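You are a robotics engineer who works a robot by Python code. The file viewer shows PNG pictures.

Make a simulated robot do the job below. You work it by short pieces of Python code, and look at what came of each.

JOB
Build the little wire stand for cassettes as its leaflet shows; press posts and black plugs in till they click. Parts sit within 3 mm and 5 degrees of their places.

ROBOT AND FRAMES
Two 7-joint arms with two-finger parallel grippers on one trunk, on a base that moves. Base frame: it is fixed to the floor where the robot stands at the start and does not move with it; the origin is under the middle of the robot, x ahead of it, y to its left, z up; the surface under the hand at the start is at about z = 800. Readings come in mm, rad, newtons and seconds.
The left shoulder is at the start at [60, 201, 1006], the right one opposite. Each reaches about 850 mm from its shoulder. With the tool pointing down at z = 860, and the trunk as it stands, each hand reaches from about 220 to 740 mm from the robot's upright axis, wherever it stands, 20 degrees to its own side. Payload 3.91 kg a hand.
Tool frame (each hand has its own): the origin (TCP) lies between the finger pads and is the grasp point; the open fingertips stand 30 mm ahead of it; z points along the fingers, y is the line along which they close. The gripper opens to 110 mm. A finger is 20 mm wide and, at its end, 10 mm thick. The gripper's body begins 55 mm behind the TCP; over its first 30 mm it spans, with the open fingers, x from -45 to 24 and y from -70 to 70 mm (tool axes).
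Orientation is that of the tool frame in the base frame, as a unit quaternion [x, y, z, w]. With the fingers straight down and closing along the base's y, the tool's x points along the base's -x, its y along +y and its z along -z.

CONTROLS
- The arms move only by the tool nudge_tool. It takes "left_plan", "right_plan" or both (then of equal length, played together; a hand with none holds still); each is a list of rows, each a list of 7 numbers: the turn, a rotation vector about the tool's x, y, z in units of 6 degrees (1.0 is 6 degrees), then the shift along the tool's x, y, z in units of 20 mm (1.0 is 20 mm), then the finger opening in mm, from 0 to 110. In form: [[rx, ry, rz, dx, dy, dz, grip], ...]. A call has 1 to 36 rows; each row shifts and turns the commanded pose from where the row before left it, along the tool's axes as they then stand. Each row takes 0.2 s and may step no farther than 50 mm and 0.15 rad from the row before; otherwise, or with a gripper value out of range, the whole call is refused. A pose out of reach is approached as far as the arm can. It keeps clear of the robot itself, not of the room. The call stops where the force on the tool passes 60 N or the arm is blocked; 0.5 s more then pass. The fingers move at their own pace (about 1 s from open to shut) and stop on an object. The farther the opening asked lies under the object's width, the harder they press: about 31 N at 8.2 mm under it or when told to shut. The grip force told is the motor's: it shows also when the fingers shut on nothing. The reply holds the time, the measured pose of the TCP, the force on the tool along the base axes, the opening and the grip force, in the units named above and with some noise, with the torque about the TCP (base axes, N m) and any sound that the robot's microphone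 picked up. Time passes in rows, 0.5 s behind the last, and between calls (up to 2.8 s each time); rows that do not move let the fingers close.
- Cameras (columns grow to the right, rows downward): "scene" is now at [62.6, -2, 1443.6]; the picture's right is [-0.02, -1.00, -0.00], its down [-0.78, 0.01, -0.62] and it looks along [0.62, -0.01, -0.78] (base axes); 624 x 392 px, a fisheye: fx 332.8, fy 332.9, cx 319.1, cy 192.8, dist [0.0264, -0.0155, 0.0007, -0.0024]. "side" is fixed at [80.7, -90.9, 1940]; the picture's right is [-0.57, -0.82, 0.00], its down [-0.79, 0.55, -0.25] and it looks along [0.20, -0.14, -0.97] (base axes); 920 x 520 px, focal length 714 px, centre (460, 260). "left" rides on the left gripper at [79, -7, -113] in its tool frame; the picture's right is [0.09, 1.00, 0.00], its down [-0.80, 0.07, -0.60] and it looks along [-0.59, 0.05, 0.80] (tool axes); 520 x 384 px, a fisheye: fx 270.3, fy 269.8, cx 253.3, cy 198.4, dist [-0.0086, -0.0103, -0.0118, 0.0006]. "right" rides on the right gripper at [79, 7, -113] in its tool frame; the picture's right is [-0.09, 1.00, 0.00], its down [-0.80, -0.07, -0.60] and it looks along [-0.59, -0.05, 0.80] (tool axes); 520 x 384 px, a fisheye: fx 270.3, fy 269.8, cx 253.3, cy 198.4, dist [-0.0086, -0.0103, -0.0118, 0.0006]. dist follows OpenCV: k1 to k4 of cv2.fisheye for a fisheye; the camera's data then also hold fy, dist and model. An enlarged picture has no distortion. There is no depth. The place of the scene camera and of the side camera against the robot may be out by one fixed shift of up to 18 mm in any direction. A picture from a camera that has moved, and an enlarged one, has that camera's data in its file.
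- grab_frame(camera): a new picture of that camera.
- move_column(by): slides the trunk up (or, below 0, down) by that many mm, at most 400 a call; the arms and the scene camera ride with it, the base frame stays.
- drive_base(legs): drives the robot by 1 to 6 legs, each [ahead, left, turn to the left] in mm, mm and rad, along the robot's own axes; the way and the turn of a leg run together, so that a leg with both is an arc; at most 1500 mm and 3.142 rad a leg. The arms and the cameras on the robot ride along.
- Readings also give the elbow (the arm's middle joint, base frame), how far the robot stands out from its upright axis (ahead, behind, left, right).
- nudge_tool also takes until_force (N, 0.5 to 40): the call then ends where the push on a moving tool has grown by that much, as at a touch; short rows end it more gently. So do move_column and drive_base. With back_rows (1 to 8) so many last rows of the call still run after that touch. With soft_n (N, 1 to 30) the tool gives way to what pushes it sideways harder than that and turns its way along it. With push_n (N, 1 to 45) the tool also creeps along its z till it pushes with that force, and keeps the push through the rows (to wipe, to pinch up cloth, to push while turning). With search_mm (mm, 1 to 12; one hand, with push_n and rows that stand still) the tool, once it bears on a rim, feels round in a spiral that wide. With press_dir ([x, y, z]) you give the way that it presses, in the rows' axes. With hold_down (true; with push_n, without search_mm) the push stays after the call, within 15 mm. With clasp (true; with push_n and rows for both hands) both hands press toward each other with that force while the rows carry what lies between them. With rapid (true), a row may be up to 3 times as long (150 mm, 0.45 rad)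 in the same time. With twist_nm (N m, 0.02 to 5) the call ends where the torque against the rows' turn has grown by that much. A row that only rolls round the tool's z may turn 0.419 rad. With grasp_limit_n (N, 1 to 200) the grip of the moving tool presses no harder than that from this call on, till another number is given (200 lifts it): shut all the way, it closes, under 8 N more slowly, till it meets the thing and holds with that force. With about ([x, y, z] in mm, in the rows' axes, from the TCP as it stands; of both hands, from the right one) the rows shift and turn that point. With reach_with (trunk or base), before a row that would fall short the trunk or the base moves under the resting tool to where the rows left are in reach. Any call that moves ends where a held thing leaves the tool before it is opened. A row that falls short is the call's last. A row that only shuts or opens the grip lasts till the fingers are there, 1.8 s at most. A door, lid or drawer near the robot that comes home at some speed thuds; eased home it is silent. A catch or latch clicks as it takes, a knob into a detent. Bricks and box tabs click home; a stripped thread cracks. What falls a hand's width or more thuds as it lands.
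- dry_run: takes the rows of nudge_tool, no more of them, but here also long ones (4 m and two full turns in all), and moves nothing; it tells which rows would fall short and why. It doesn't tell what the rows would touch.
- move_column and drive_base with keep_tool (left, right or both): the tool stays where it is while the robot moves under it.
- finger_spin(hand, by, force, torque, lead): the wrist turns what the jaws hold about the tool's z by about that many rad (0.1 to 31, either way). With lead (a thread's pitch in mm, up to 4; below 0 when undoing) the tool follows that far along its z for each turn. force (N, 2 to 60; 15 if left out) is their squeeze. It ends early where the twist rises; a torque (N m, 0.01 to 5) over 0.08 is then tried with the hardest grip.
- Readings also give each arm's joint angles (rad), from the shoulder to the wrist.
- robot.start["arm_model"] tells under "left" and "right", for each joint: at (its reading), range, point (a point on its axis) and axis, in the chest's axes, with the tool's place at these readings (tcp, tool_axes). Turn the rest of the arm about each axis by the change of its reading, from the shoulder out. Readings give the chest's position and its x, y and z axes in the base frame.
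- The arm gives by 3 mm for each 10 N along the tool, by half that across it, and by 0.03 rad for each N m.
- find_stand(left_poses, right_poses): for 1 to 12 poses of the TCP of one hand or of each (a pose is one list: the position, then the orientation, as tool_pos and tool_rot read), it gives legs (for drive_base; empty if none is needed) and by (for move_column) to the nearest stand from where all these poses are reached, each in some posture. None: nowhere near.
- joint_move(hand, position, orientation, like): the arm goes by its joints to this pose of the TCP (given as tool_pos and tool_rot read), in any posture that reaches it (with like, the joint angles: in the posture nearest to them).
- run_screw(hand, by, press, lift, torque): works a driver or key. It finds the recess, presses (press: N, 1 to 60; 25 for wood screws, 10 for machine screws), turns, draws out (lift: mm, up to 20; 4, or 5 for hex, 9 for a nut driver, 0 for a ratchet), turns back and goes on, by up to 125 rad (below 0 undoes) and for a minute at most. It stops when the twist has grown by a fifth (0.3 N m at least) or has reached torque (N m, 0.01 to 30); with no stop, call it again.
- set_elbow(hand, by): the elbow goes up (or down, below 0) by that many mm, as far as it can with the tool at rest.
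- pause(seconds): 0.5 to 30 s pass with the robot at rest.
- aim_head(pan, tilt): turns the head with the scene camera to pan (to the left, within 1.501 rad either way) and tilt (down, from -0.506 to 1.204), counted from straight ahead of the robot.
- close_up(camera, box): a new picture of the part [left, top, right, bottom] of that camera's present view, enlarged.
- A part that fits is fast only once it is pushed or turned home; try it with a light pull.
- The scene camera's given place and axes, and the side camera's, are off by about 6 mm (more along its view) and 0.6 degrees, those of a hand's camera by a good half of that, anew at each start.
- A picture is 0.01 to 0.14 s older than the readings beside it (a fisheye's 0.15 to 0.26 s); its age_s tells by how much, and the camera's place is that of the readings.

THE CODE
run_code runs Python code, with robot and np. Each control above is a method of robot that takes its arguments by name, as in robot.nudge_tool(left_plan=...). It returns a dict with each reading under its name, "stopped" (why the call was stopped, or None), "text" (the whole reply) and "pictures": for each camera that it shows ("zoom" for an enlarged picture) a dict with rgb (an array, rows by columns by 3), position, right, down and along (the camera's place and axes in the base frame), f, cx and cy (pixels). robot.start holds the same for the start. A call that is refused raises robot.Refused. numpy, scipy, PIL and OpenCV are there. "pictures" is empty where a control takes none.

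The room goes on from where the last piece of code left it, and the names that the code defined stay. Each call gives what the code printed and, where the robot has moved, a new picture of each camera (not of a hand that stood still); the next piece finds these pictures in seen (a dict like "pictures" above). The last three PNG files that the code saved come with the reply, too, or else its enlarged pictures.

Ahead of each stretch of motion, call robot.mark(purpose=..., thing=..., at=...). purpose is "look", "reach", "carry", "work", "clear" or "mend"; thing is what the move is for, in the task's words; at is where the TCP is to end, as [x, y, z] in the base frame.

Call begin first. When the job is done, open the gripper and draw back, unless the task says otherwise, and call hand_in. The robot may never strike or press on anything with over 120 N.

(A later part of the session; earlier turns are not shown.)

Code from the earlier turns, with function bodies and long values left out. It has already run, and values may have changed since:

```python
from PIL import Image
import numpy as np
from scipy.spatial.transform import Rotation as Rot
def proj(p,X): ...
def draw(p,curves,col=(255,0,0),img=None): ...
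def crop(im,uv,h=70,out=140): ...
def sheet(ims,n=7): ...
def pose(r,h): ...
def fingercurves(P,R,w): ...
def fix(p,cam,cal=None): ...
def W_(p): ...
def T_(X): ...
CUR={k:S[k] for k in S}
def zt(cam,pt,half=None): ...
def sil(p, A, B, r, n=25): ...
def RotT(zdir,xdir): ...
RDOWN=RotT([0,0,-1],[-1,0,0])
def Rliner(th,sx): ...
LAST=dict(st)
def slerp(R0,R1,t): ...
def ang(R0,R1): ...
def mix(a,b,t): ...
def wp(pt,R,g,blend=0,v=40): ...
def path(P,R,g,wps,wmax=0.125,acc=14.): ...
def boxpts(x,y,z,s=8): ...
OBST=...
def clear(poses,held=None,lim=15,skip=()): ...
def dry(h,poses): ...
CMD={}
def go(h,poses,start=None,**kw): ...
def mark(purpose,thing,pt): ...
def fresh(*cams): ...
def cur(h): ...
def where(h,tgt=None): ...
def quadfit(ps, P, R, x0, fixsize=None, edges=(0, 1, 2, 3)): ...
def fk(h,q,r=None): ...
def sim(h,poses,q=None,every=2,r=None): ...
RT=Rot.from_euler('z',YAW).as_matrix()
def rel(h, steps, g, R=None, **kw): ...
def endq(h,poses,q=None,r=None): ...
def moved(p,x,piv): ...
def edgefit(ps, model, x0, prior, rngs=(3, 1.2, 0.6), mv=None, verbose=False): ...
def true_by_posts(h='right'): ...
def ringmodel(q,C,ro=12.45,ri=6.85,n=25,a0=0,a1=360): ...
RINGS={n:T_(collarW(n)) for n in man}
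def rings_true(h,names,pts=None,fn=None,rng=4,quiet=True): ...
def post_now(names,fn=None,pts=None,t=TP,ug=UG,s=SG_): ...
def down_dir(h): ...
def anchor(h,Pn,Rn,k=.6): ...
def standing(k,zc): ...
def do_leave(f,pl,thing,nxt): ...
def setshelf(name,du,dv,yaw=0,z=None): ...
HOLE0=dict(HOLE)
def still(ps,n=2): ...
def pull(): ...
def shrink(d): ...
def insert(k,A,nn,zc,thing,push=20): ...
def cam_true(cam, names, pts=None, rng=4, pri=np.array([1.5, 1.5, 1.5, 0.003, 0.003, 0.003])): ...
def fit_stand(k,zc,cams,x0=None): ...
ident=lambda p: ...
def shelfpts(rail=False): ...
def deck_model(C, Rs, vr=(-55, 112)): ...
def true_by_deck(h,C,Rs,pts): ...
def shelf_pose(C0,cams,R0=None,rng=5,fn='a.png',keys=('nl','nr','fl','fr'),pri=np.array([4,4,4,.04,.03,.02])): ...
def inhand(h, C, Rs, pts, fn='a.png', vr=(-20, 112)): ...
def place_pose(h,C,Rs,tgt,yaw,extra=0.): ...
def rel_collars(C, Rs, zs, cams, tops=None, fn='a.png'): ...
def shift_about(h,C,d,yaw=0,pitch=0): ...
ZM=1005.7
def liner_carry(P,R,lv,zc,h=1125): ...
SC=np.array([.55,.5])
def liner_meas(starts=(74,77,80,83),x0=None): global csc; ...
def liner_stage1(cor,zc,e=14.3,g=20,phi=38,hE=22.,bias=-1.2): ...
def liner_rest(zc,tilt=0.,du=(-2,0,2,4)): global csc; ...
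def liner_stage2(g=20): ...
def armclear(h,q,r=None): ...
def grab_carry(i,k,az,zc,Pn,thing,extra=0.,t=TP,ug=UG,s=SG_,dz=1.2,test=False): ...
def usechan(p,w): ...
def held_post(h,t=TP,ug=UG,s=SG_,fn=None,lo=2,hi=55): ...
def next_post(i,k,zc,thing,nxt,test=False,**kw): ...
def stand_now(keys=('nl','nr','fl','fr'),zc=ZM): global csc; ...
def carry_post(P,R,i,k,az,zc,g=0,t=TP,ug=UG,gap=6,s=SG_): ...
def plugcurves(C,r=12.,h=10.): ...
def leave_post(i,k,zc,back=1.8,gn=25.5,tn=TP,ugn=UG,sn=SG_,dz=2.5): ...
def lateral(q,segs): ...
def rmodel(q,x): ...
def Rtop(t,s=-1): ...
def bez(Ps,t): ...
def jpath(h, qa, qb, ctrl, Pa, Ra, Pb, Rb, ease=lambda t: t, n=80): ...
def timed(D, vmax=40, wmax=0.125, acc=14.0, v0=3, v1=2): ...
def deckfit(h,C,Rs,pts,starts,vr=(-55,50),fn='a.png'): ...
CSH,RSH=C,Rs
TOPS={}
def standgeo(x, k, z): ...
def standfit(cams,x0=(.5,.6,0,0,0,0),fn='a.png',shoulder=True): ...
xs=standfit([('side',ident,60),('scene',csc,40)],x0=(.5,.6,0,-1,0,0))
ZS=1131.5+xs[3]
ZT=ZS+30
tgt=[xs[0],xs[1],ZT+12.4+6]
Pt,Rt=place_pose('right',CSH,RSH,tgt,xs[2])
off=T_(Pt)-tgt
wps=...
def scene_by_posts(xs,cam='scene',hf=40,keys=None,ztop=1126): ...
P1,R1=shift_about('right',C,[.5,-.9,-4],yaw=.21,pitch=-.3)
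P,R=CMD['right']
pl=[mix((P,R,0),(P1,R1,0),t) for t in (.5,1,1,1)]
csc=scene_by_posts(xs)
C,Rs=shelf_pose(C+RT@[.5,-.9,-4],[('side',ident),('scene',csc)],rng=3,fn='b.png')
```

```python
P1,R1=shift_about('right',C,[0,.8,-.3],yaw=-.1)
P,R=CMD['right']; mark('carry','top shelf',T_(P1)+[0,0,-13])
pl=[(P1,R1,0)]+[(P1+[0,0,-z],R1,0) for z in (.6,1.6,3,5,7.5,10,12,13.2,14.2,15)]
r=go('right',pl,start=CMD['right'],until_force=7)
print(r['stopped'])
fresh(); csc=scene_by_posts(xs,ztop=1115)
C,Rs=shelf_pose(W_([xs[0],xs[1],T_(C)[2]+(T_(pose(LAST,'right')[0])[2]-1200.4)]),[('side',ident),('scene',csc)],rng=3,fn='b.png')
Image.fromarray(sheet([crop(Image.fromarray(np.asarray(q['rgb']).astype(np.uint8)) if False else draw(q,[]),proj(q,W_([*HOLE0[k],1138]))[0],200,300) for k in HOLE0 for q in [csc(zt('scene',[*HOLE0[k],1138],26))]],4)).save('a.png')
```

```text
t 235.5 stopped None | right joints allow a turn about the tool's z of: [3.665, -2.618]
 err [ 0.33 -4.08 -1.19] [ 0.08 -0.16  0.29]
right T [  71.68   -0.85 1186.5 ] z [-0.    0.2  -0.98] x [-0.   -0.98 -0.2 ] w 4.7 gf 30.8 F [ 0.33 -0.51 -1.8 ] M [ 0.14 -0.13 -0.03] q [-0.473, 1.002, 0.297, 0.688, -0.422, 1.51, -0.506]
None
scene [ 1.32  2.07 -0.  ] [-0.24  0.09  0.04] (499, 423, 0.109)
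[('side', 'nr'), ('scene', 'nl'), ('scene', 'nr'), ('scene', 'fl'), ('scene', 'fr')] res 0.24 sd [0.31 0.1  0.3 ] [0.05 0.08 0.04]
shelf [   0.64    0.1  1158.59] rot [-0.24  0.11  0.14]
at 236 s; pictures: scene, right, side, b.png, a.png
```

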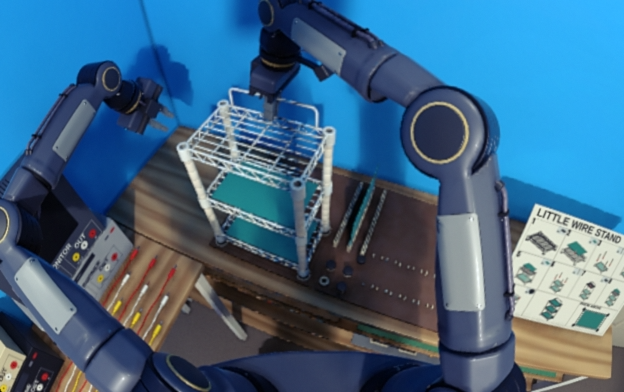

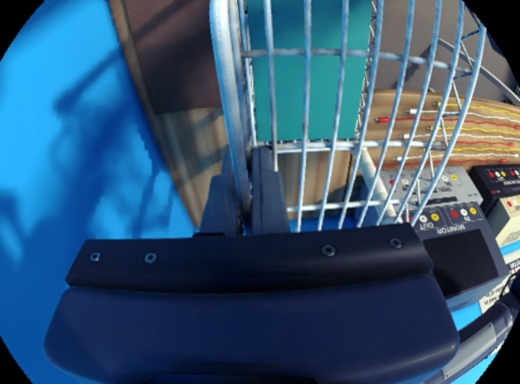

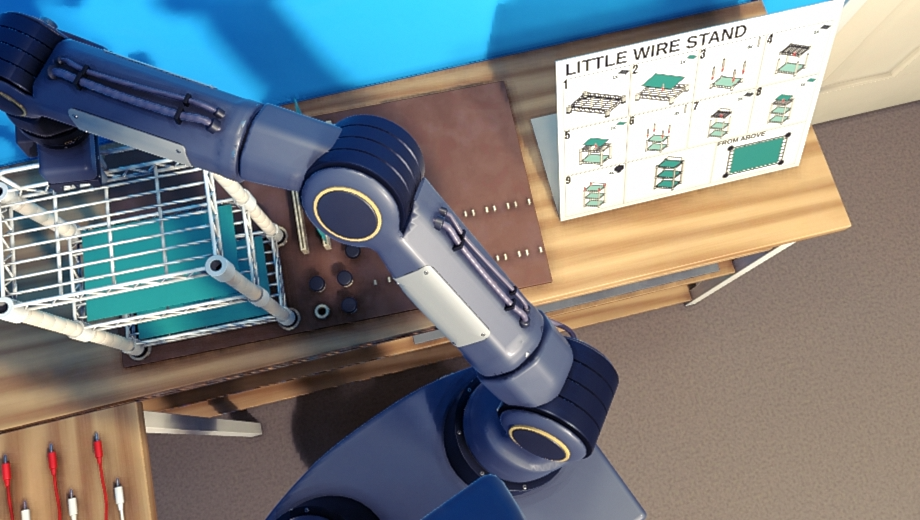

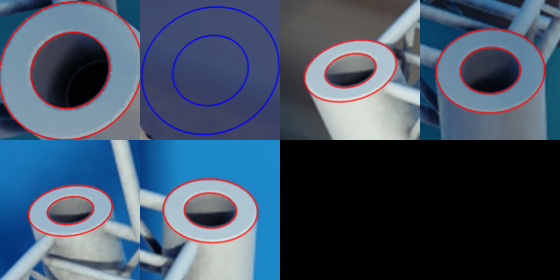

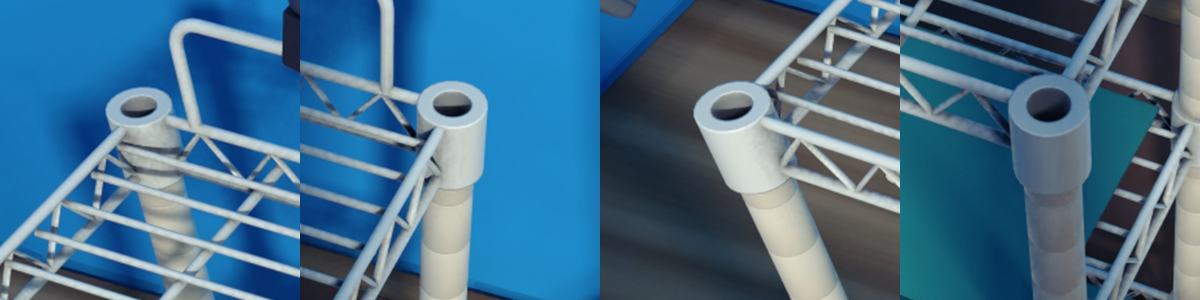

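```python
print(np.round(RT.T@RDOWN,2),T_([0,0,0]))
def Rlin(al,th,sx=-1):
    a,t=np.radians(al),np.radians(th); l=np.array([0,1.,0]); s=np.array([np.cos(t),0,-np.sin(t)])
    return RotT(np.cos(a)*l+np.sin(a)*s,sx*(np.sin(a)*l-np.cos(a)*s))
def Rslot(al,sx=-1):
    a=np.radians(al); l=np.array([1.,0,0]); s=np.array([0,0,-1.])
    return RotT(np.cos(a)*l+np.sin(a)*s,sx*(np.sin(a)*l-np.cos(a)*s))
for k in list(OBST):
    if k.startswith('post_'): b=OBST[k]; OBST[k]=(b[0],b[1],(ZM,ZS))
OBST['top']=((-82,84),(-132,133),(ZS,ZT)); OBST['rail']=((68,74),(-103,103),(ZT,ZT+48))
P,R=CMD['right']
for al in (90,70,60,50):
  for sx in (-1,1):
    out=[]
    for th in (18,38):
        Rl=Rlin(al,th,sx); tip=W_([-55,0,1195 if th==18 else 1180]); Pl=tip-30*Rl[:,2]
        pl=path(P,R,0,[wp([30,-150,1270],slerp(R,Rl,.4),0,60),dict(P=Pl,R=Rl,g=0,b=0,v=40)])
        q,e,el=endq('right',pl); d=dry('right',pl)
        print(al,sx,th,q,round(e,1),el,'wrist',fk('right',q)[2][5].round(),d[:170])
```

```text
[[-1.  0.  0.]
 [ 0.  1.  0.]
 [ 0.  0. -1.]] [-425.99 -309.85    0.  ]
90 -1 18 [-1.14  0.93  0.02  1.44 -1.42  1.51  0.48] 0.0 [-251. -276. 1410.] wrist [ 258.  226. 1268.] every row is in reach
90 -1 38 [-1.04  0.86  0.09  1.34 -1.15  1.43  0.28] 0.0 [-224. -297. 1419.] wrist [ 293.  211. 1325.] every row is in reach
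90 1 18 [-0.5   1.42  1.34  1.21 -2.59  2.01  3.  ] 94.2 [ -74. -232. 1239.] wrist [ 322.  237. 1296.] right hand would fall short: row 23, 24, 25, 26, 27 (row 23: joint 6, 7 at its end (1 is at the shoulder); short by 10.0 mm and 0.087 rad; another posture of the arm reac
90 1 38 [-1.6   1.07 -0.93  1.34 -0.35  1.05  3.  ] 0.0 [-385. -268. 1390.] wrist [ 293.  211. 1325.] right hand would fall short: row 26, 27 (row 26: the arm would meet the robot's body; short by 3.0 mm and 0.035 rad; another posture of the arm reaches the last pose; wit
70 -1 18 [-1.05  0.73  0.11  1.77 -1.7   1.24  0.66] 0.0 [-225. -335. 1439.] wrist [ 239.  147. 1263.] every row is in reach
70 -1 38 [-0.95  0.65  0.15  1.68 -1.36  1.05  0.44] 0.0 [-207. -363. 1446.] wrist [ 272.  133. 1316.] every row is in reach
70 1 18 [-1.96  1.46 -1.47  1.77  0.34  0.36  2.53] 0.0 [-517. -264. 1279.] wrist [ 239.  147. 1263.] every row is in reach
70 1 38 [-1.72  0.92 -1.02  1.68 -0.38  0.54  3.  ] 0.0 [-398. -321. 1420.] wrist [ 272.  133. 1316.] right hand would fall short: row 25, 26 (row 25: the arm would meet the robot's body; short by 7.0 mm and 0.07 rad; another posture of the arm reaches the last pose; with
60 -1 18 [-0.96  0.65  0.15  1.91 -1.89  1.11  0.76] 0.0 [-208. -363. 1446.] wrist [ 239.  107. 1258.] every row is in reach
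60 -1 38 [-0.89  0.57  0.16  1.82 -1.52  0.85  0.56] 0.0 [-200. -392. 1453.] wrist [ 270.   93. 1305.] every row is in reach
60 1 18 [-1.97  1.42 -1.48  1.91  1.24  0.17  1.59] 0.0 [-517. -272. 1290.] wrist [ 239.  106. 1258.] every row is in reach
60 1 38 [-1.76  0.88 -1.09  1.82 -0.31  0.26  2.91] 0.0 [-401. -337. 1427.] wrist [ 270.   93. 1305.] right hand would fall short: row 24, 25 (row 24: the arm would meet the robot's body; short by 4.0 mm and 0.035 rad; another posture of the arm reaches the last pose; wit
50 -1 18 [-0.82  0.59  0.22  2.02 -2.13  0.99  0.87] 0.0 [-186. -390. 1448.] wrist [ 246.   67. 1251.] every row is in reach
50 -1 38 [-0.81  0.5   0.17  1.94 -1.78  0.67  0.75] 0.0 [-190. -416. 1455.] wrist [ 273.   55. 1291.] every row is in reach
50 1 18 [-0.84  0.59  0.21  2.02  1.01 -0.98  0.88] 0.0 [-189. -389. 1449.] wrist [ 246.   67. 1251.] every row is in reach
50 1 38 [-1.73  0.81 -1.09  1.94  0.5  -0.    2.03] 0.0 [-385. -351. 1439.] wrist [ 273.   55. 1291.] every row is in reach
at 236 s; pictures: scene, side
```

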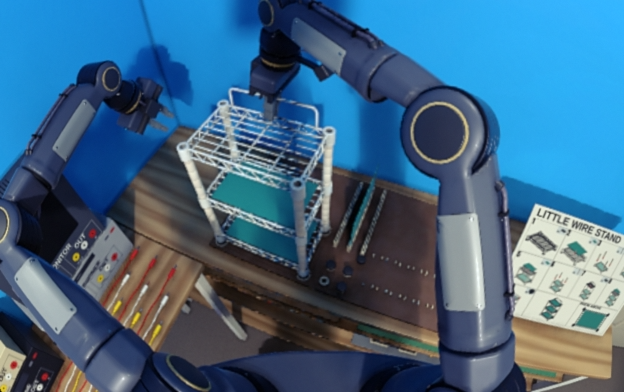

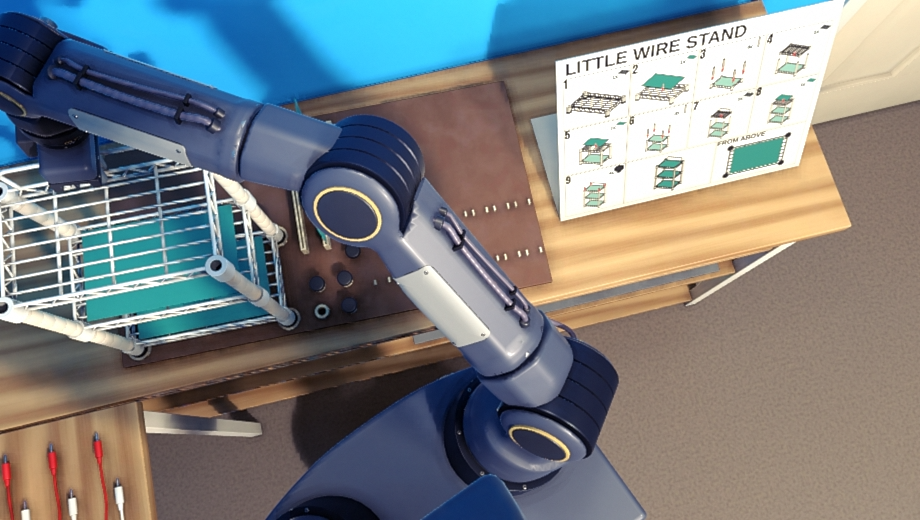

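```python
P,R=CMD['right']; Pd=P-[0,0,1.6]; t0=T_(Pd); print(t0)
LV3=-200.5
wps=[wp(t0+[0,-14,22],R,18,12,25),wp(t0+[0,-85,70],R,20,25,36),wp([135,-205,1235],slerp(R,RDOWN,.6),24,50,40),wp([140.7,LV3,1080],RDOWN,24,30,40),wp([140.7,LV3,985],RDOWN,24,0,36)]
lv=path(Pd,R,18,wps)
print(len(lv),clear(lv,lim=30,skip=('rail',))); sim('right',lv,every=3); print(dry('right',lv))
for P_,R_,g in lv[:9]: print(T_(P_+30*R_[:,2]).round(1),round(g))
```

```text
[  70.83    1.23 1184.24]
21 {('fing', 'top'): (1.3, 0), ('body', 'top'): (24.6, 15), ('fing', 'L2'): (21.7, 20)}
0 [-0.47  1.    0.3   0.67 -0.42  1.53 -0.51] 0.0 elbow [ -81. -315. 1351.]
3 [-0.4   0.78  0.31  0.84 -0.39  1.58 -0.54] 0.0 elbow [ -91. -379. 1394.]
6 [-0.34  0.69  0.23  0.94 -0.37  1.56 -0.27] 0.0 elbow [ -97. -410. 1407.]
9 [-0.3   0.64  0.14  0.98 -0.36  1.56 -0.01] 0.0 elbow [-100. -428. 1412.]
12 [-0.28  0.64  0.05  1.08 -0.34  1.47  0.3 ] 0.0 elbow [ -97. -430. 1410.]
15 [-0.28  0.73 -0.05  1.22 -0.32  1.28  0.66] 0.0 elbow [ -81. -409. 1394.]
18 [-0.24  0.86 -0.09  1.32 -0.32  1.06  0.76] 0.0 elbow [ -56. -389. 1366.]
20 [-0.23  0.89 -0.09  1.33 -0.33  1.01  0.77] 0.0 elbow [ -49. -384. 1357.]
every row is in reach
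[  70.8    2.1 1163.1] 18
[  70.8  -12.8 1180.8] 18
[  70.8  -41.2 1200.2] 19
[  71.6  -71.4 1219.3] 20
[  79.7  -94.2 1222.2] 21
[  88.3 -110.4 1219.6] 21
[  96.9 -126.6 1217.1] 22
[ 105.4 -142.8 1214.5] 22
[ 113.9 -159.1 1211.9] 23
at 236 s; pictures: scene, side
```

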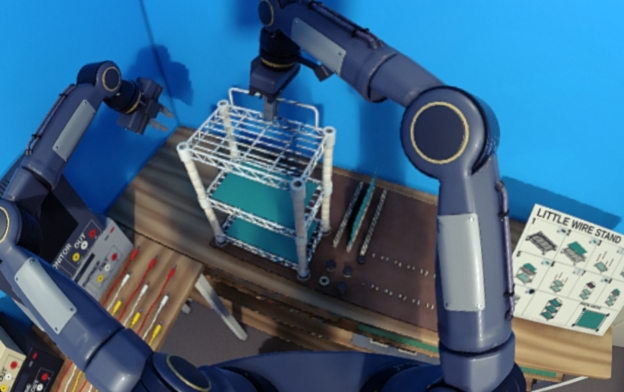

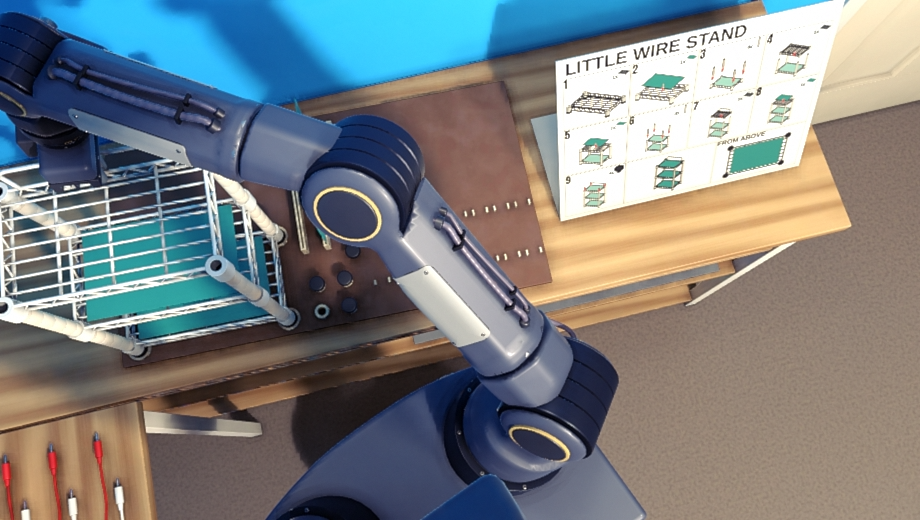

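```python
mark('carry','top shelf',t0)
r=rel('right',[[0,0,-.8],[0,0,-.8],[0,0,0],[0,0,0]],0); print('mean',np.array(r['right_mean force'])@RT)
mark('clear','top shelf',t0)
r=rel('right',[[0,0,0]],18)
wps=[wp(t0+[0,-12,22],R,18,12,25),wp(t0+[0,-82,77],R,20,25,36),wp([135,-205,1240],slerp(R,RDOWN,.6),24,50,40),wp([140.7,LV3,1080],RDOWN,24,30,40),wp([140.7,LV3,985],RDOWN,24,0,36)]
lv=path(*CMD['right'],18,wps)
if LAST['right_width']>15:
    mark('reach','liner',[140.7,LV3,985])
    r=go('right',still(lv),start=CMD['right'])
fresh(); P,R=where('right')
p=zt('right',[140.7,LV3,936],80); Image.fromarray(draw(p,fingercurves(P,R,LAST['right_width'])+[W_([[37,LV3,936],[245,LV3,936]])])).save('a.png')
```

```text
t 236.4 stopped None | right joints allow a turn about the tool's z of: [3.665, -2.618]
right T [  71.55   -0.8  1186.5 ] z [-0.    0.2  -0.98] x [-0.   -0.98 -0.2 ] w 4.7 gf 31.5 F [ 2.01 -1.64  1.6 ] M [ 0.08 -0.18 -0.06] q [-0.473, 1.002, 0.295, 0.686, -0.422, 1.511, -0.506]
mean [ 0.91 -0.58  1.58]
t 237.4 stopped None | right joints allow a turn about the tool's z of: [3.665, -2.618]
right T [  71.85   -0.24 1186.7 ] z [-0.    0.2  -0.98] x [ 0.   -0.98 -0.2 ] w 18.6 gf 0.0 F [-0.98  0.01 -0.4 ] M [-0.01  0.01  0.01] q [-0.475, 1.004, 0.295, 0.681, -0.422, 1.517, -0.51]
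t 242.7 stopped None | right joints allow a turn about the tool's z of: [2.967, -4.189]
 err [-1.85 -3.09 -1.15] [-0.12  0.05  0.26]
right T [ 140.17 -203.16  986.3 ] z [ 0.  0. -1.] x [-1. -0. -0.] w 23.7 gf 0.0 F [0.77 0.22 0.3 ] M [-0.05 -0.   -0.06] q [-0.239, 0.878, -0.105, 1.347, -0.312, 1.0, 0.754]
right at [ 138.85 -203.59  983.85] z [-0.001, -0.002, -1.0] x [-1.0, -0.005, 0.001] err [-1.85 -3.09 -1.15] [-0.12  0.05  0.26]
at 243 s; pictures: scene, right, side, a.png
```

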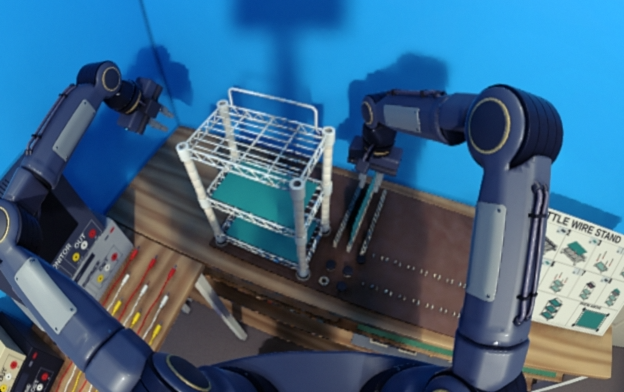

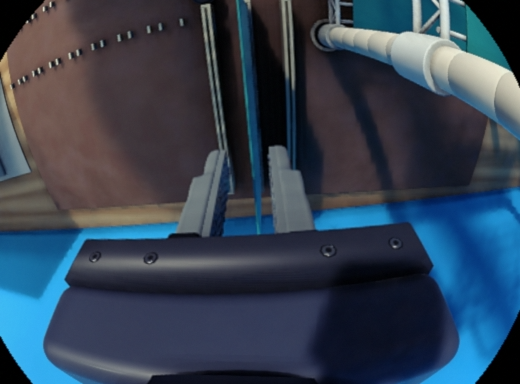

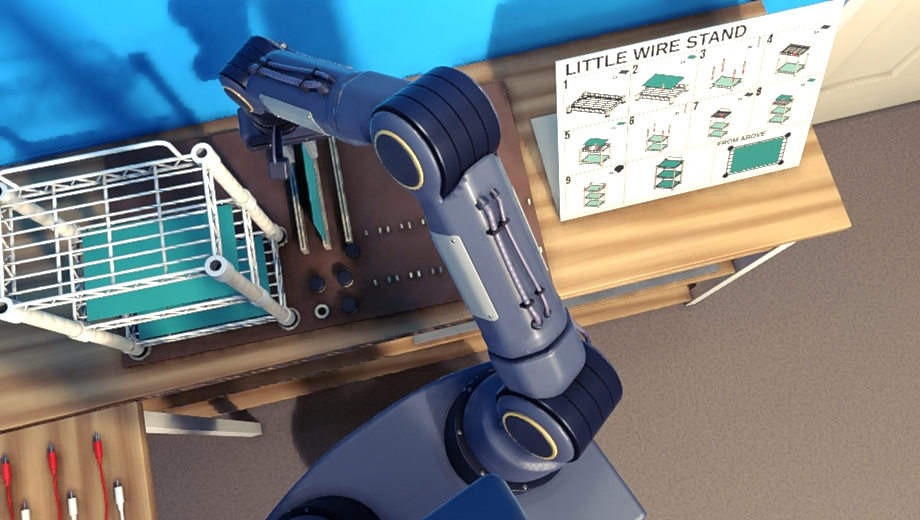

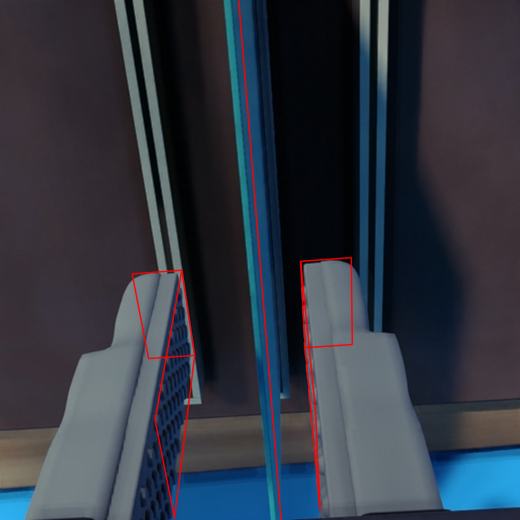

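```python
csc=scene_by_posts(xs,ztop=1115)
C,Rs=shelf_pose(W_([xs[0],xs[1],ZT]),[('side',ident),('scene',csc)],rng=3,fn='b.png')
CT3,RT3=C,Rs
ZT=float(T_(C)[2]); print(ZT)
OBST.pop('L2',None)
Rh=Rlin(90,18); Rg=RDOWN
def Rly(yaw,pitch):  # liner hanging, turned about the vertical, then pitched
    return RT@Rot.from_euler('y',-pitch,degrees=True).as_matrix()@Rot.from_euler('z',yaw,degrees=True).as_matrix()@RT.T@RDOWN
print(np.degrees(ang(Rly(90,72),Rh)))
Pg=W_([140.7,LV3,954])
zc=1159.3
wps=[wp([140.7,LV3,1020],RDOWN,0,25,30),wp([125,-225,1160],Rly(55,8),0,50),wp([70,-190,1310],Rly(90,38),0,60),wp([-70,-20,1285],Rly(90,68),0,40),wp([-79,0.5,zc+58],Rh,0,0,22)]
lc=path(Pg,RDOWN,0,wps)
held=boxpts((-104,104),(-1,1),(18,146),8)
print(len(lc),clear(lc,held,lim=28)); q,_,_=endq('right',[(Pg,RDOWN,0)]); sim('right',lc,q,every=3); print(dry('right',[(Pg,RDOWN,0)]+lc))
```

```text
scene [ 0.97  1.77 -0.  ] [-0.22  0.06  0.04] (502, 435, 0.102)
[('side', 'nr'), ('side', 'fr'), ('scene', 'nl'), ('scene', 'nr'), ('scene', 'fl'), ('scene', 'fr')] res 0.27 sd [0.21 0.11 0.24] [0.05 0.07 0.04]
shelf [   0.45    0.48 1159.23] rot [-0.23  0.15  0.17]
1159.2306759678618
0.00065346700874131
26 {('held', 'bench'): (9.9, 0), ('held', 'slots'): (-14.1, 0), ('held', 'Plugd'): (27.2, 0), ('body', 'post_fr_1005'): (20.3, 4), ('body', 'top'): (14.5, 4), ('held', 'rail'): (4.3, 22), ('held', 'top'): (11.5, 25)}
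0 [-0.23  0.92 -0.11  1.34 -0.32  0.96  0.76] 0.0 elbow [ -44. -376. 1348.]
3 [-0.26  0.79 -0.08  1.32 -0.34  1.12  0.63] 0.0 elbow [ -68. -398. 1381.]
6 [-0.27  0.68 -0.01  1.34 -0.42  1.2   0.32] 0.0 elbow [ -87. -422. 1402.]
9 [-0.26  0.58  0.07  1.34 -0.49  1.27 -0.02] 0.0 elbow [-107. -446. 1419.]
12 [-0.39  0.47  0.11  1.38 -0.66  1.32 -0.17] 0.0 elbow [-142. -458. 1439.]
15 [-0.53  0.38  0.15  1.41 -0.87  1.36 -0.29] 0.0 elbow [-172. -470. 1453.]
18 [-0.8   0.48  0.17  1.48 -1.17  1.41 -0.02] 0.0 elbow [-192. -425. 1456.]
21 [-1.05  0.75  0.13  1.4  -1.39  1.55  0.25] 0.0 elbow [-225. -330. 1437.]
24 [-1.09  0.9   0.09  1.42 -1.46  1.55  0.43] 0.0 elbow [-237. -285. 1414.]
25 [-1.09  0.91  0.09  1.43 -1.46  1.55  0.45] 0.0 elbow [-238. -280. 1411.]
every row is in reach
at 243 s; pictures: scene, side, b.png
```

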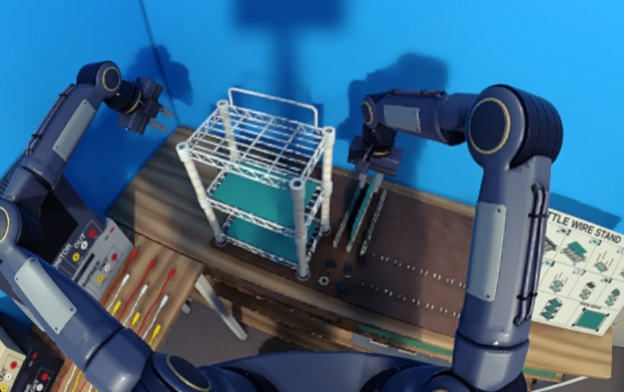

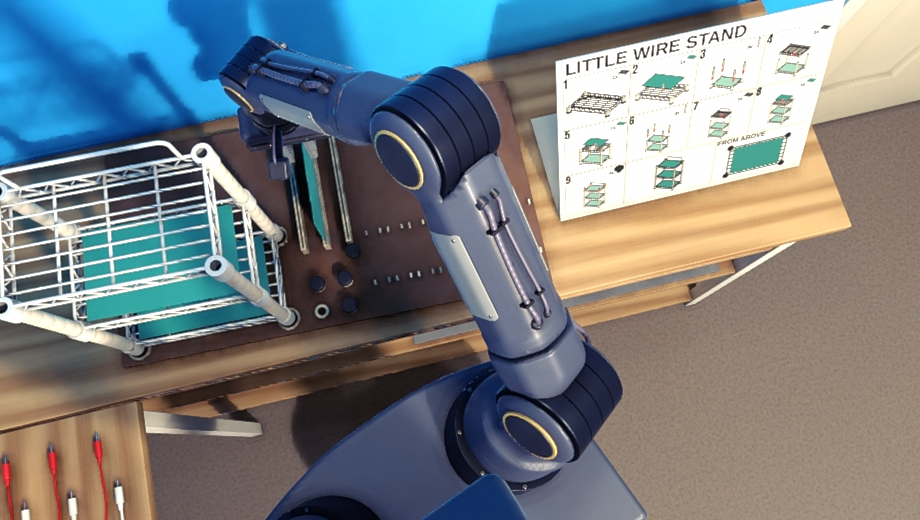

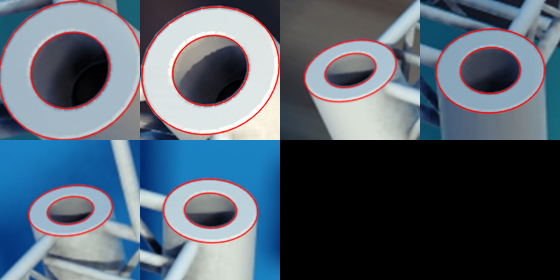

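```python
wps=[wp([140.7,LV3,1020],RDOWN,0,25,30),wp([145,-240,1160],Rly(55,8),0,50),wp([70,-195,1312],Rly(90,38),0,60),wp([-88,-20,1292],Rly(90,68),0,36),wp([-83,0.5,zc+58],Rh,0,0,22)]
lc=path(Pg,RDOWN,0,wps)
cl=clear(lc,held,lim=28); d=dry('right',[(Pg,RDOWN,0)]+lc); print(len(lc),cl,d)
if d.startswith('every') and cl.get(('held','rail'),(99,))[0]>9 and cl.get(('body','top'),(99,))[0]>20:
    mark('reach','liner',[140.7,LV3,954])
    P,R=CMD['right']
    r=go('right',[(P+[0,0,-10],R,24),(P+[0,0,-23],R,22),(Pg,R,18),(Pg,R,18),(Pg,R,0)],start=CMD['right'])
    print(LAST['right_width'],LAST['right_finger_force'])
    if not r['stopped'] and LAST['right_width']>.5:
        mark('carry','liner',[-83,.5,zc+58])
        r=go('right',still(lc),start=CMD['right'])
```

```text
27 {('held', 'bench'): (9.6, 0), ('held', 'slots'): (-14.4, 0), ('held', 'Plugd'): (27.2, 0), ('body', 'top'): (20.8, 4), ('body', 'post_fr_1005'): (27.0, 4), ('held', 'rail'): (11.8, 26), ('held', 'top'): (11.5, 26)} every row is in reach
t 244.6 stopped None | right joints allow a turn about the tool's z of: [2.967, -4.189]
 err [-1.82 -1.98 -1.14] [0.02 0.11 0.19]
right T [ 140.22 -201.51  953.7 ] z [-0.  0. -1.] x [-1. -0.  0.] w 0.6 gf 30.9 F [-0.97  1.   -0.3 ] M [ 0.2  -0.01 -0.06] q [-0.208, 0.93, -0.089, 1.358, -0.339, 0.935, 0.77]
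0.6 30.9
t 250.5 stopped None | right joints allow a turn about the tool's z of: [2.443, -3.316]
 err [ 1.87 -6.   -0.39] [-0.19 -0.2   0.2 ]
right T [ -82.72   -3.09 1217.1 ] z [ 0.95  0.   -0.31] x [ 0. -1.  0.] w 0.6 gf 30.2 F [0.28 0.12 0.1 ] M [0.02 0.04 0.  ] q [-1.077, 0.906, 0.129, 1.445, -1.484, 1.576, 0.461]
at 251 s; pictures: scene, right, side
```

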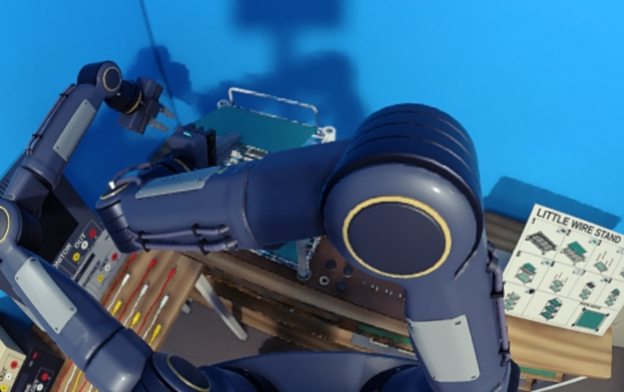

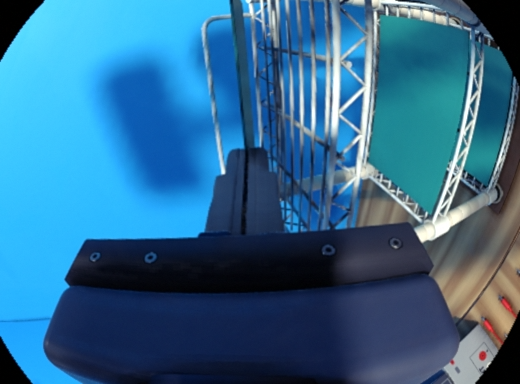

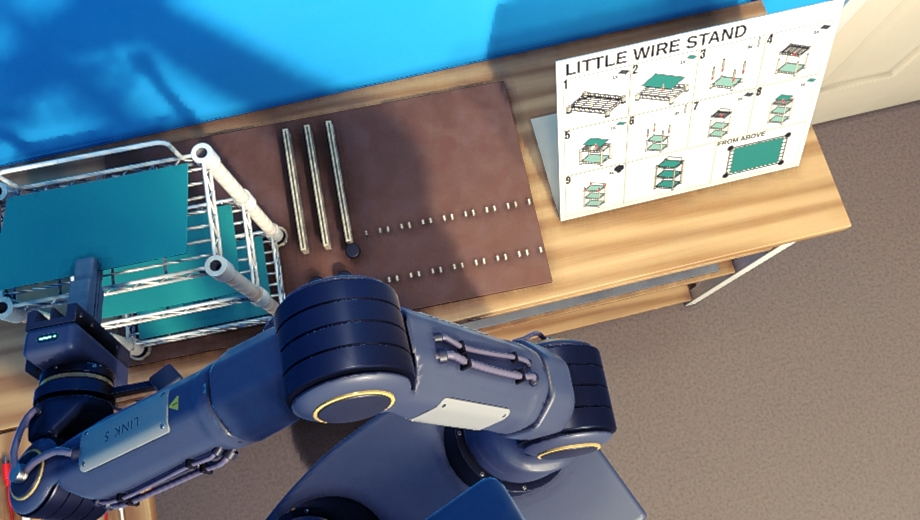

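```python
for k in HOLE0: RINGS['U_'+k]=T_(CT3+RT3@np.array([*HOLE0[k],0.]))
print({k:RINGS['U_'+k] for k in HOLE0})
fresh(); csc=cam_true('scene',['U_fl','U_fr']); P,R=cur('right'); c=T_(P+R@[0,0,82])
a=zt('side',c,105); b=csc(zt('scene',c,80))
res=[quadfit([a,b],P,R,[x0,0,z,0,0,0,208.7,128.4],fixsize=(208.7,128.4)) for z in (78,81,84) for x0 in (-4,0)]
for t in res: print(t[0][:6],round(t[2]))
x,cor,s=max(res,key=lambda t:t[2]); print(T_(cor[:4]))
Image.fromarray(draw(a,[cor])).save('a.png'); Image.fromarray(draw(b,[cor])).save('b.png')
p=zt('right',T_(P+R@[40,0,90]),130); Image.fromarray(draw(p,[cor])).save('c.png')
```

```text
{'fl': array([  70.09,  120.68, 1158.57]), 'fr': array([  70.8 , -119.31, 1159.51]), 'nl': array([ -69.9 ,  120.27, 1158.95]), 'nr': array([ -69.2 , -119.72, 1159.89])}
scene ['U_fl', 'U_fr'] [ 0.55  0.64 -0.5 ] [-0.19 -0.02  0.13] res 0.01
[-3.47  3.11 81.62  0.17 -0.34  0.21] 181
[-3.47  3.11 81.62  0.17 -0.34  0.21] 181
[-3.47  3.11 81.62  0.17 -0.34  0.22] 181
[-3.47  3.11 81.62  0.17 -0.34  0.22] 181
[-3.46  3.1  81.61  0.17 -0.34  0.22] 181
[-2.15  0.22 85.27  0.45  0.1  -0.05] 89
[[  57.63 -105.68 1169.33]
 [  55.97  103.01 1169.77]
 [ -66.4   101.96 1208.65]
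 [ -64.74 -106.73 1208.21]]
at 251 s; pictures: a.png, b.png, c.png
```

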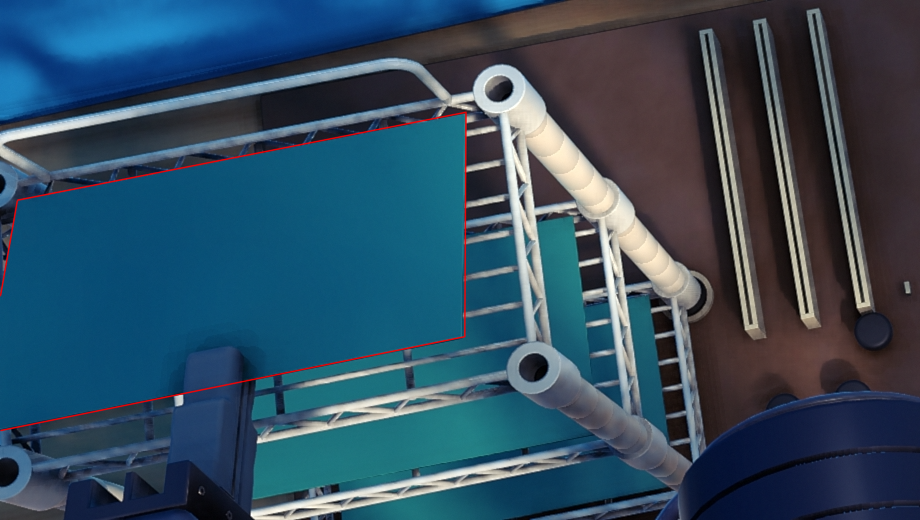

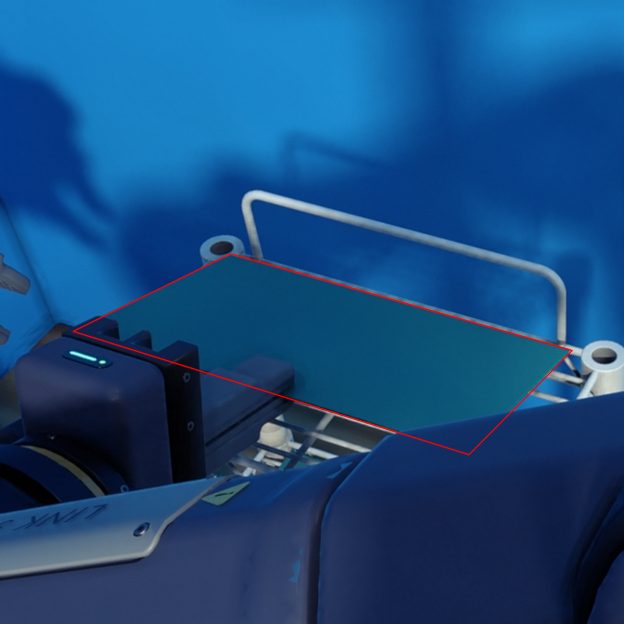

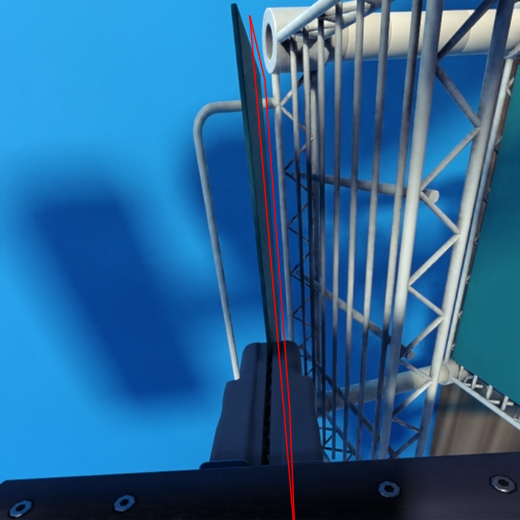

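```python
def topfit(h,pts,starts,fn='c.png',half=80):
    fresh(h); P,R=cur(h); ps=[usechan(zt(h,p,half),[1,0,0]) for p in pts]; C=W_([xs[0]-.3,xs[1],ZT]); Rs=RT@Rot.from_euler('z',.08,degrees=True).as_matrix()
    def model(q,x=None):
        m=[]; f=lambda p:C+Rs@np.array(p,float)
        for u in (-54,-36,-18): m+=[(X,N,1) for X,N in sil(q,f([u,-100,-7]),f([u,0,-7]),1.4,30)]
        for v in (-60,0): m+=[(X,N,1) for X,N in sil(q,f([-50,v,-9.8]),f([0,v,-9.8]),1.9,20)]
        m+=[(X,N,1) for X,N in sil(q,f([-70,-100,-2.5]),f([-70,0,-2.5]),2.1,30)]
        m+=[(X,N,1) for X,N in sil(q,f([70,-85,45.7]),f([70,40,45.7]),2.26,30)]
        m+=[(X,N,1) for X,N in sil(q,f([70,-100,12]),f([70,-100,34]),2.26,15)]
        m+=[(X,N,1) for X,N in sil(q,f([70,-120,-35]),f([70,-120,-140]),9.5,30)]
        return m
    best=None
    for s0 in starts:
        x,st_,sd=edgefit(ps,model,np.r_[RT@np.array(s0,float),0,0,0],np.array([2,2,2,.01,.01,.01]),rngs=(2,1,.5),mv=lambda p,x:moved(p,x,P))
        if best is None or st_[1]>best[1][1]: best=(x,st_,sd)
    x,st_,sd=best; Pn=P+x[:3]; Rn=Rot.from_rotvec(x[3:]).as_matrix()@R
    print('true-reported',x[:3]@RT,np.degrees(x[3:])@RT,st_,sd[:3],'TCP',T_(Pn))
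    Image.fromarray(np.hstack([draw(moved(p,x,P),[m[0] for m in model(moved(p,x,P))]) for p in ps])).save(fn)
    return Pn,Rn
Pn,Rn=topfit('right',[[50,-70,1170],[-50,-60,1150]],[[-2,2,0],[-2,3,-2],[0,0,0],[-1,3,2]])
print('far edge by hand',T_(Pn+Rn@[0,0,146]),'near',T_(Pn+Rn@[0,0,17.6]),'in hand',Rn.T@(cor[:4].mean(0)-Pn))
```

```text
true-reported [-2.27  2.83 -0.79] [-0.06  0.24  0.04] (561, 420, 0.114) [0.12 0.04 0.1 ] TCP [ -83.4    -2.67 1216.12]
far edge by hand [  55.42   -2.28 1170.91] near [ -66.66   -2.62 1210.67] in hand [-0.59  1.32 83.53]
at 251 s; pictures: c.png
```

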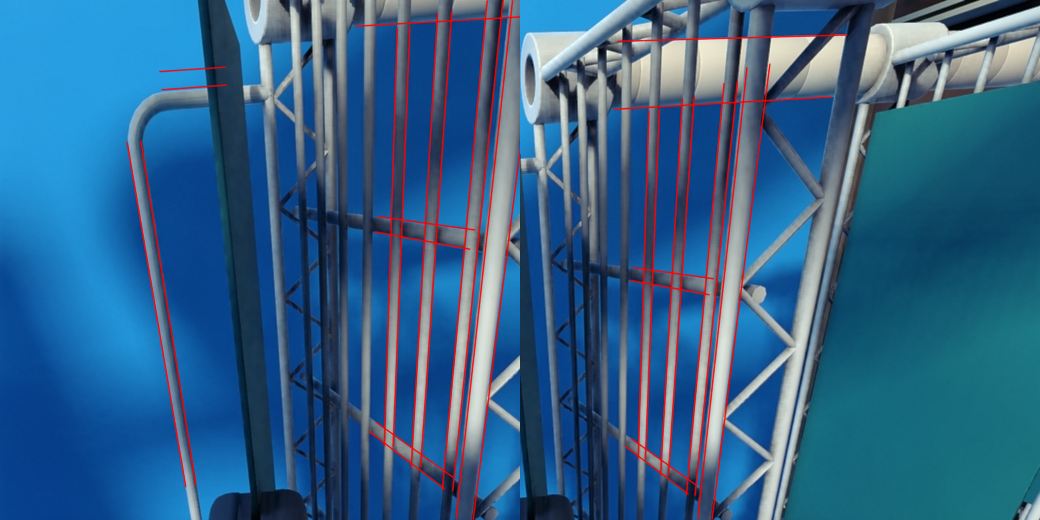

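```python
SC[:]=[0.6,0.5]
def r_stage1(far,near,zc,e,yaw,g=20,phi=38,hE=20.,bias=-2.3):
    P,R=CMD['right']; ft=np.array([SC[0]+64+bias,SC[1],zc-5.6+2.4]); d=ft-far; d[1]=SC[1]-(far[1]+near[1])/2; d[:2]=shrink(d[:2]); print('shift',d)
    Q=Rot.from_rotvec([0,0,np.radians(yaw)]).as_matrix(); Cc=P+R@[0,0,82]
    Pt=Cc+Q@(P-Cc)+RT@d; R1=Q@R; out=path(P,R,0,[dict(P=Pt,R=R1,g=0,b=0,v=8)])+[(Pt,R1,g)]
    Etrue=W_(near+ft-far)+R1[:,1]*g/2; E0=Pt+R1@[0,g/2,e]
    dE=(W_([ft[0]-np.sqrt(128**2-hE**2),ft[1],zc-5.6+hE])-Etrue)@RT; dE[1]=0; E1=E0+RT@dE; print('edge moves',dE)
    th0=np.arcsin(-R1[2,2]); n=5
    for k in range(1,n+1):
        t=k/n; t=t*t*(3-2*t)*.5+t*.5; Rk=Rot.from_rotvec(RT[:,1]*(np.radians(phi)-th0)*t).as_matrix()@R1
        out.append((E0+(E1-E0)*t-Rk@[0,g/2,e],Rk,g))
    return out
far=np.array([56.3,-1.4,1170.1]); near=np.array([-66.0,-2.4,1209.4])
s1=r_stage1(far,near,ZT,18.7,-.25)
OB=OBST.pop('top'); OBST['deck']=((-68,68),(-118,118),(ZT-30,ZT-5.6)); OBST['nrim']=((-72,-67),(-118,118),(ZT-30,ZT-.4))
for k in HOLE0: a_,b_=HOLE0[k]; OBST['col'+k]=((a_-12,a_+13),(b_-12,b_+13),(ZT-30,ZT))
print(len(s1),clear(s1,lim=25),dry('right',s1)); sim('right',s1,every=4)
```

```text
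shift [  4.98   1.99 -14.07]
edge moves [ -1.04   0.   -12.19]
9 {('fing', 'deck'): (7.3, 8), ('fing', 'nrim'): (5.0, 8)} every row is in reach
0 [-1.07  0.92  0.13  1.43 -1.48  1.57  0.46] 0.0 elbow [-233. -278. 1408.]
4 [-1.05  0.93  0.14  1.42 -1.45  1.55  0.46] 0.0 elbow [-227. -277. 1406.]
8 [-0.94  0.88  0.25  1.33 -1.25  1.49  0.3 ] 0.0 elbow [-198. -293. 1409.]
at 251 s; pictures: scene, side
```

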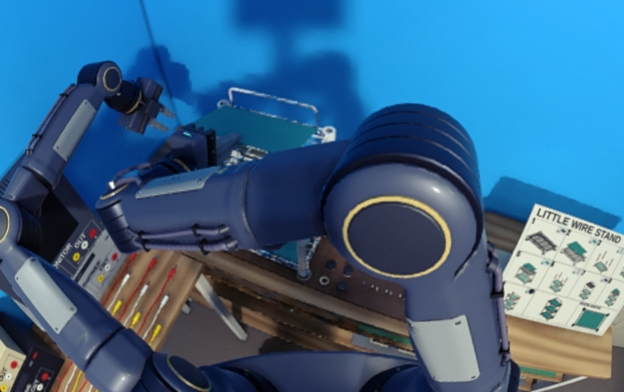

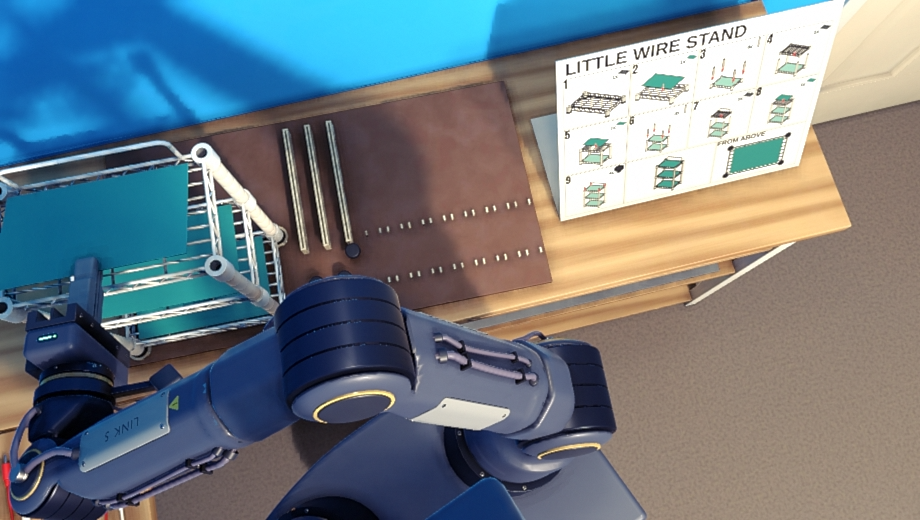

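```python
n0=[i for i,p in enumerate(s1) if p[2]>0][0]
mark('carry','liner',T_(s1[n0-1][0]))
r=go('right',still(s1[:n0],2),start=CMD['right'])
def lmeas(c,th,x0s=((0,0,0),(0,2,-2),(0,-2,2))):
    global csc
    fresh(); csc=cam_true('scene',['U_fl','U_fr']); a=zt('side',c,105); b=csc(zt('scene',c,80))
    res=[quadfit([a,b],W_(c),Rliner(th,1),[*x0,0,0,0,208.7,128.4],fixsize=(208.7,128.4)) for x0 in x0s]
    x,cor,s=max(res,key=lambda t:t[2]); print(x[:6],round(s),'centre',T_(cor[:4].mean(0))); print(T_(cor[:4]))
    Image.fromarray(draw(a,[cor])).save('a.png'); Image.fromarray(draw(b,[cor])).save('b.png'); return cor
cor=lmeas([1,.5,1175],18)
Pn,Rn=topfit('right',[[50,-70,1170],[-50,-60,1150]],[[-2,2,0],[-2,3,-2],[0,0,0],[-1,3,2]])
print('far edge by hand',T_(Pn+Rn@[0,0,147]),'near',T_(Pn+Rn@[0,0,18.7]))
```

```text
t 251.8 stopped None | right joints allow a turn about the tool's z of: [2.443, -3.491]
 err [ 1.18 -5.66 -0.54] [-0.26 -0.24  0.45]
right T [ -77.86   -1.22 1202.1 ] z [ 0.95 -0.   -0.31] x [ 0. -1.  0.] w 0.6 gf 30.1 F [ 0.08  0.58 -1.7 ] M [-0.02  0.02  0.01] q [-1.066, 0.927, 0.122, 1.457, -1.491, 1.56, 0.49]
scene ['U_fl', 'U_fr'] [ 0.47  0.54 -0.44] [-0.17 -0.01  0.12] res 0.01
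[-0.57 -0.27 -1.62 -0.49  0.3   0.14] 174 centre [  -0.63   -0.07 1175.24]
[[  60.16  104.62 1156.33]
 [  61.04 -104.08 1155.53]
 [ -61.41 -104.75 1194.15]
 [ -62.3   103.95 1194.96]]
true-reported [-3.17  2.05 -1.46] [ 0.01 -0.23  0.07] (540, 411, 0.136) [0.12 0.03 0.08] TCP [ -80.     -0.79 1201.23]
far edge by hand [  60.17   -0.32 1156.94] near [ -62.17   -0.73 1195.59]
at 252 s; pictures: scene, right, side, a.png, b.png, c.png
```

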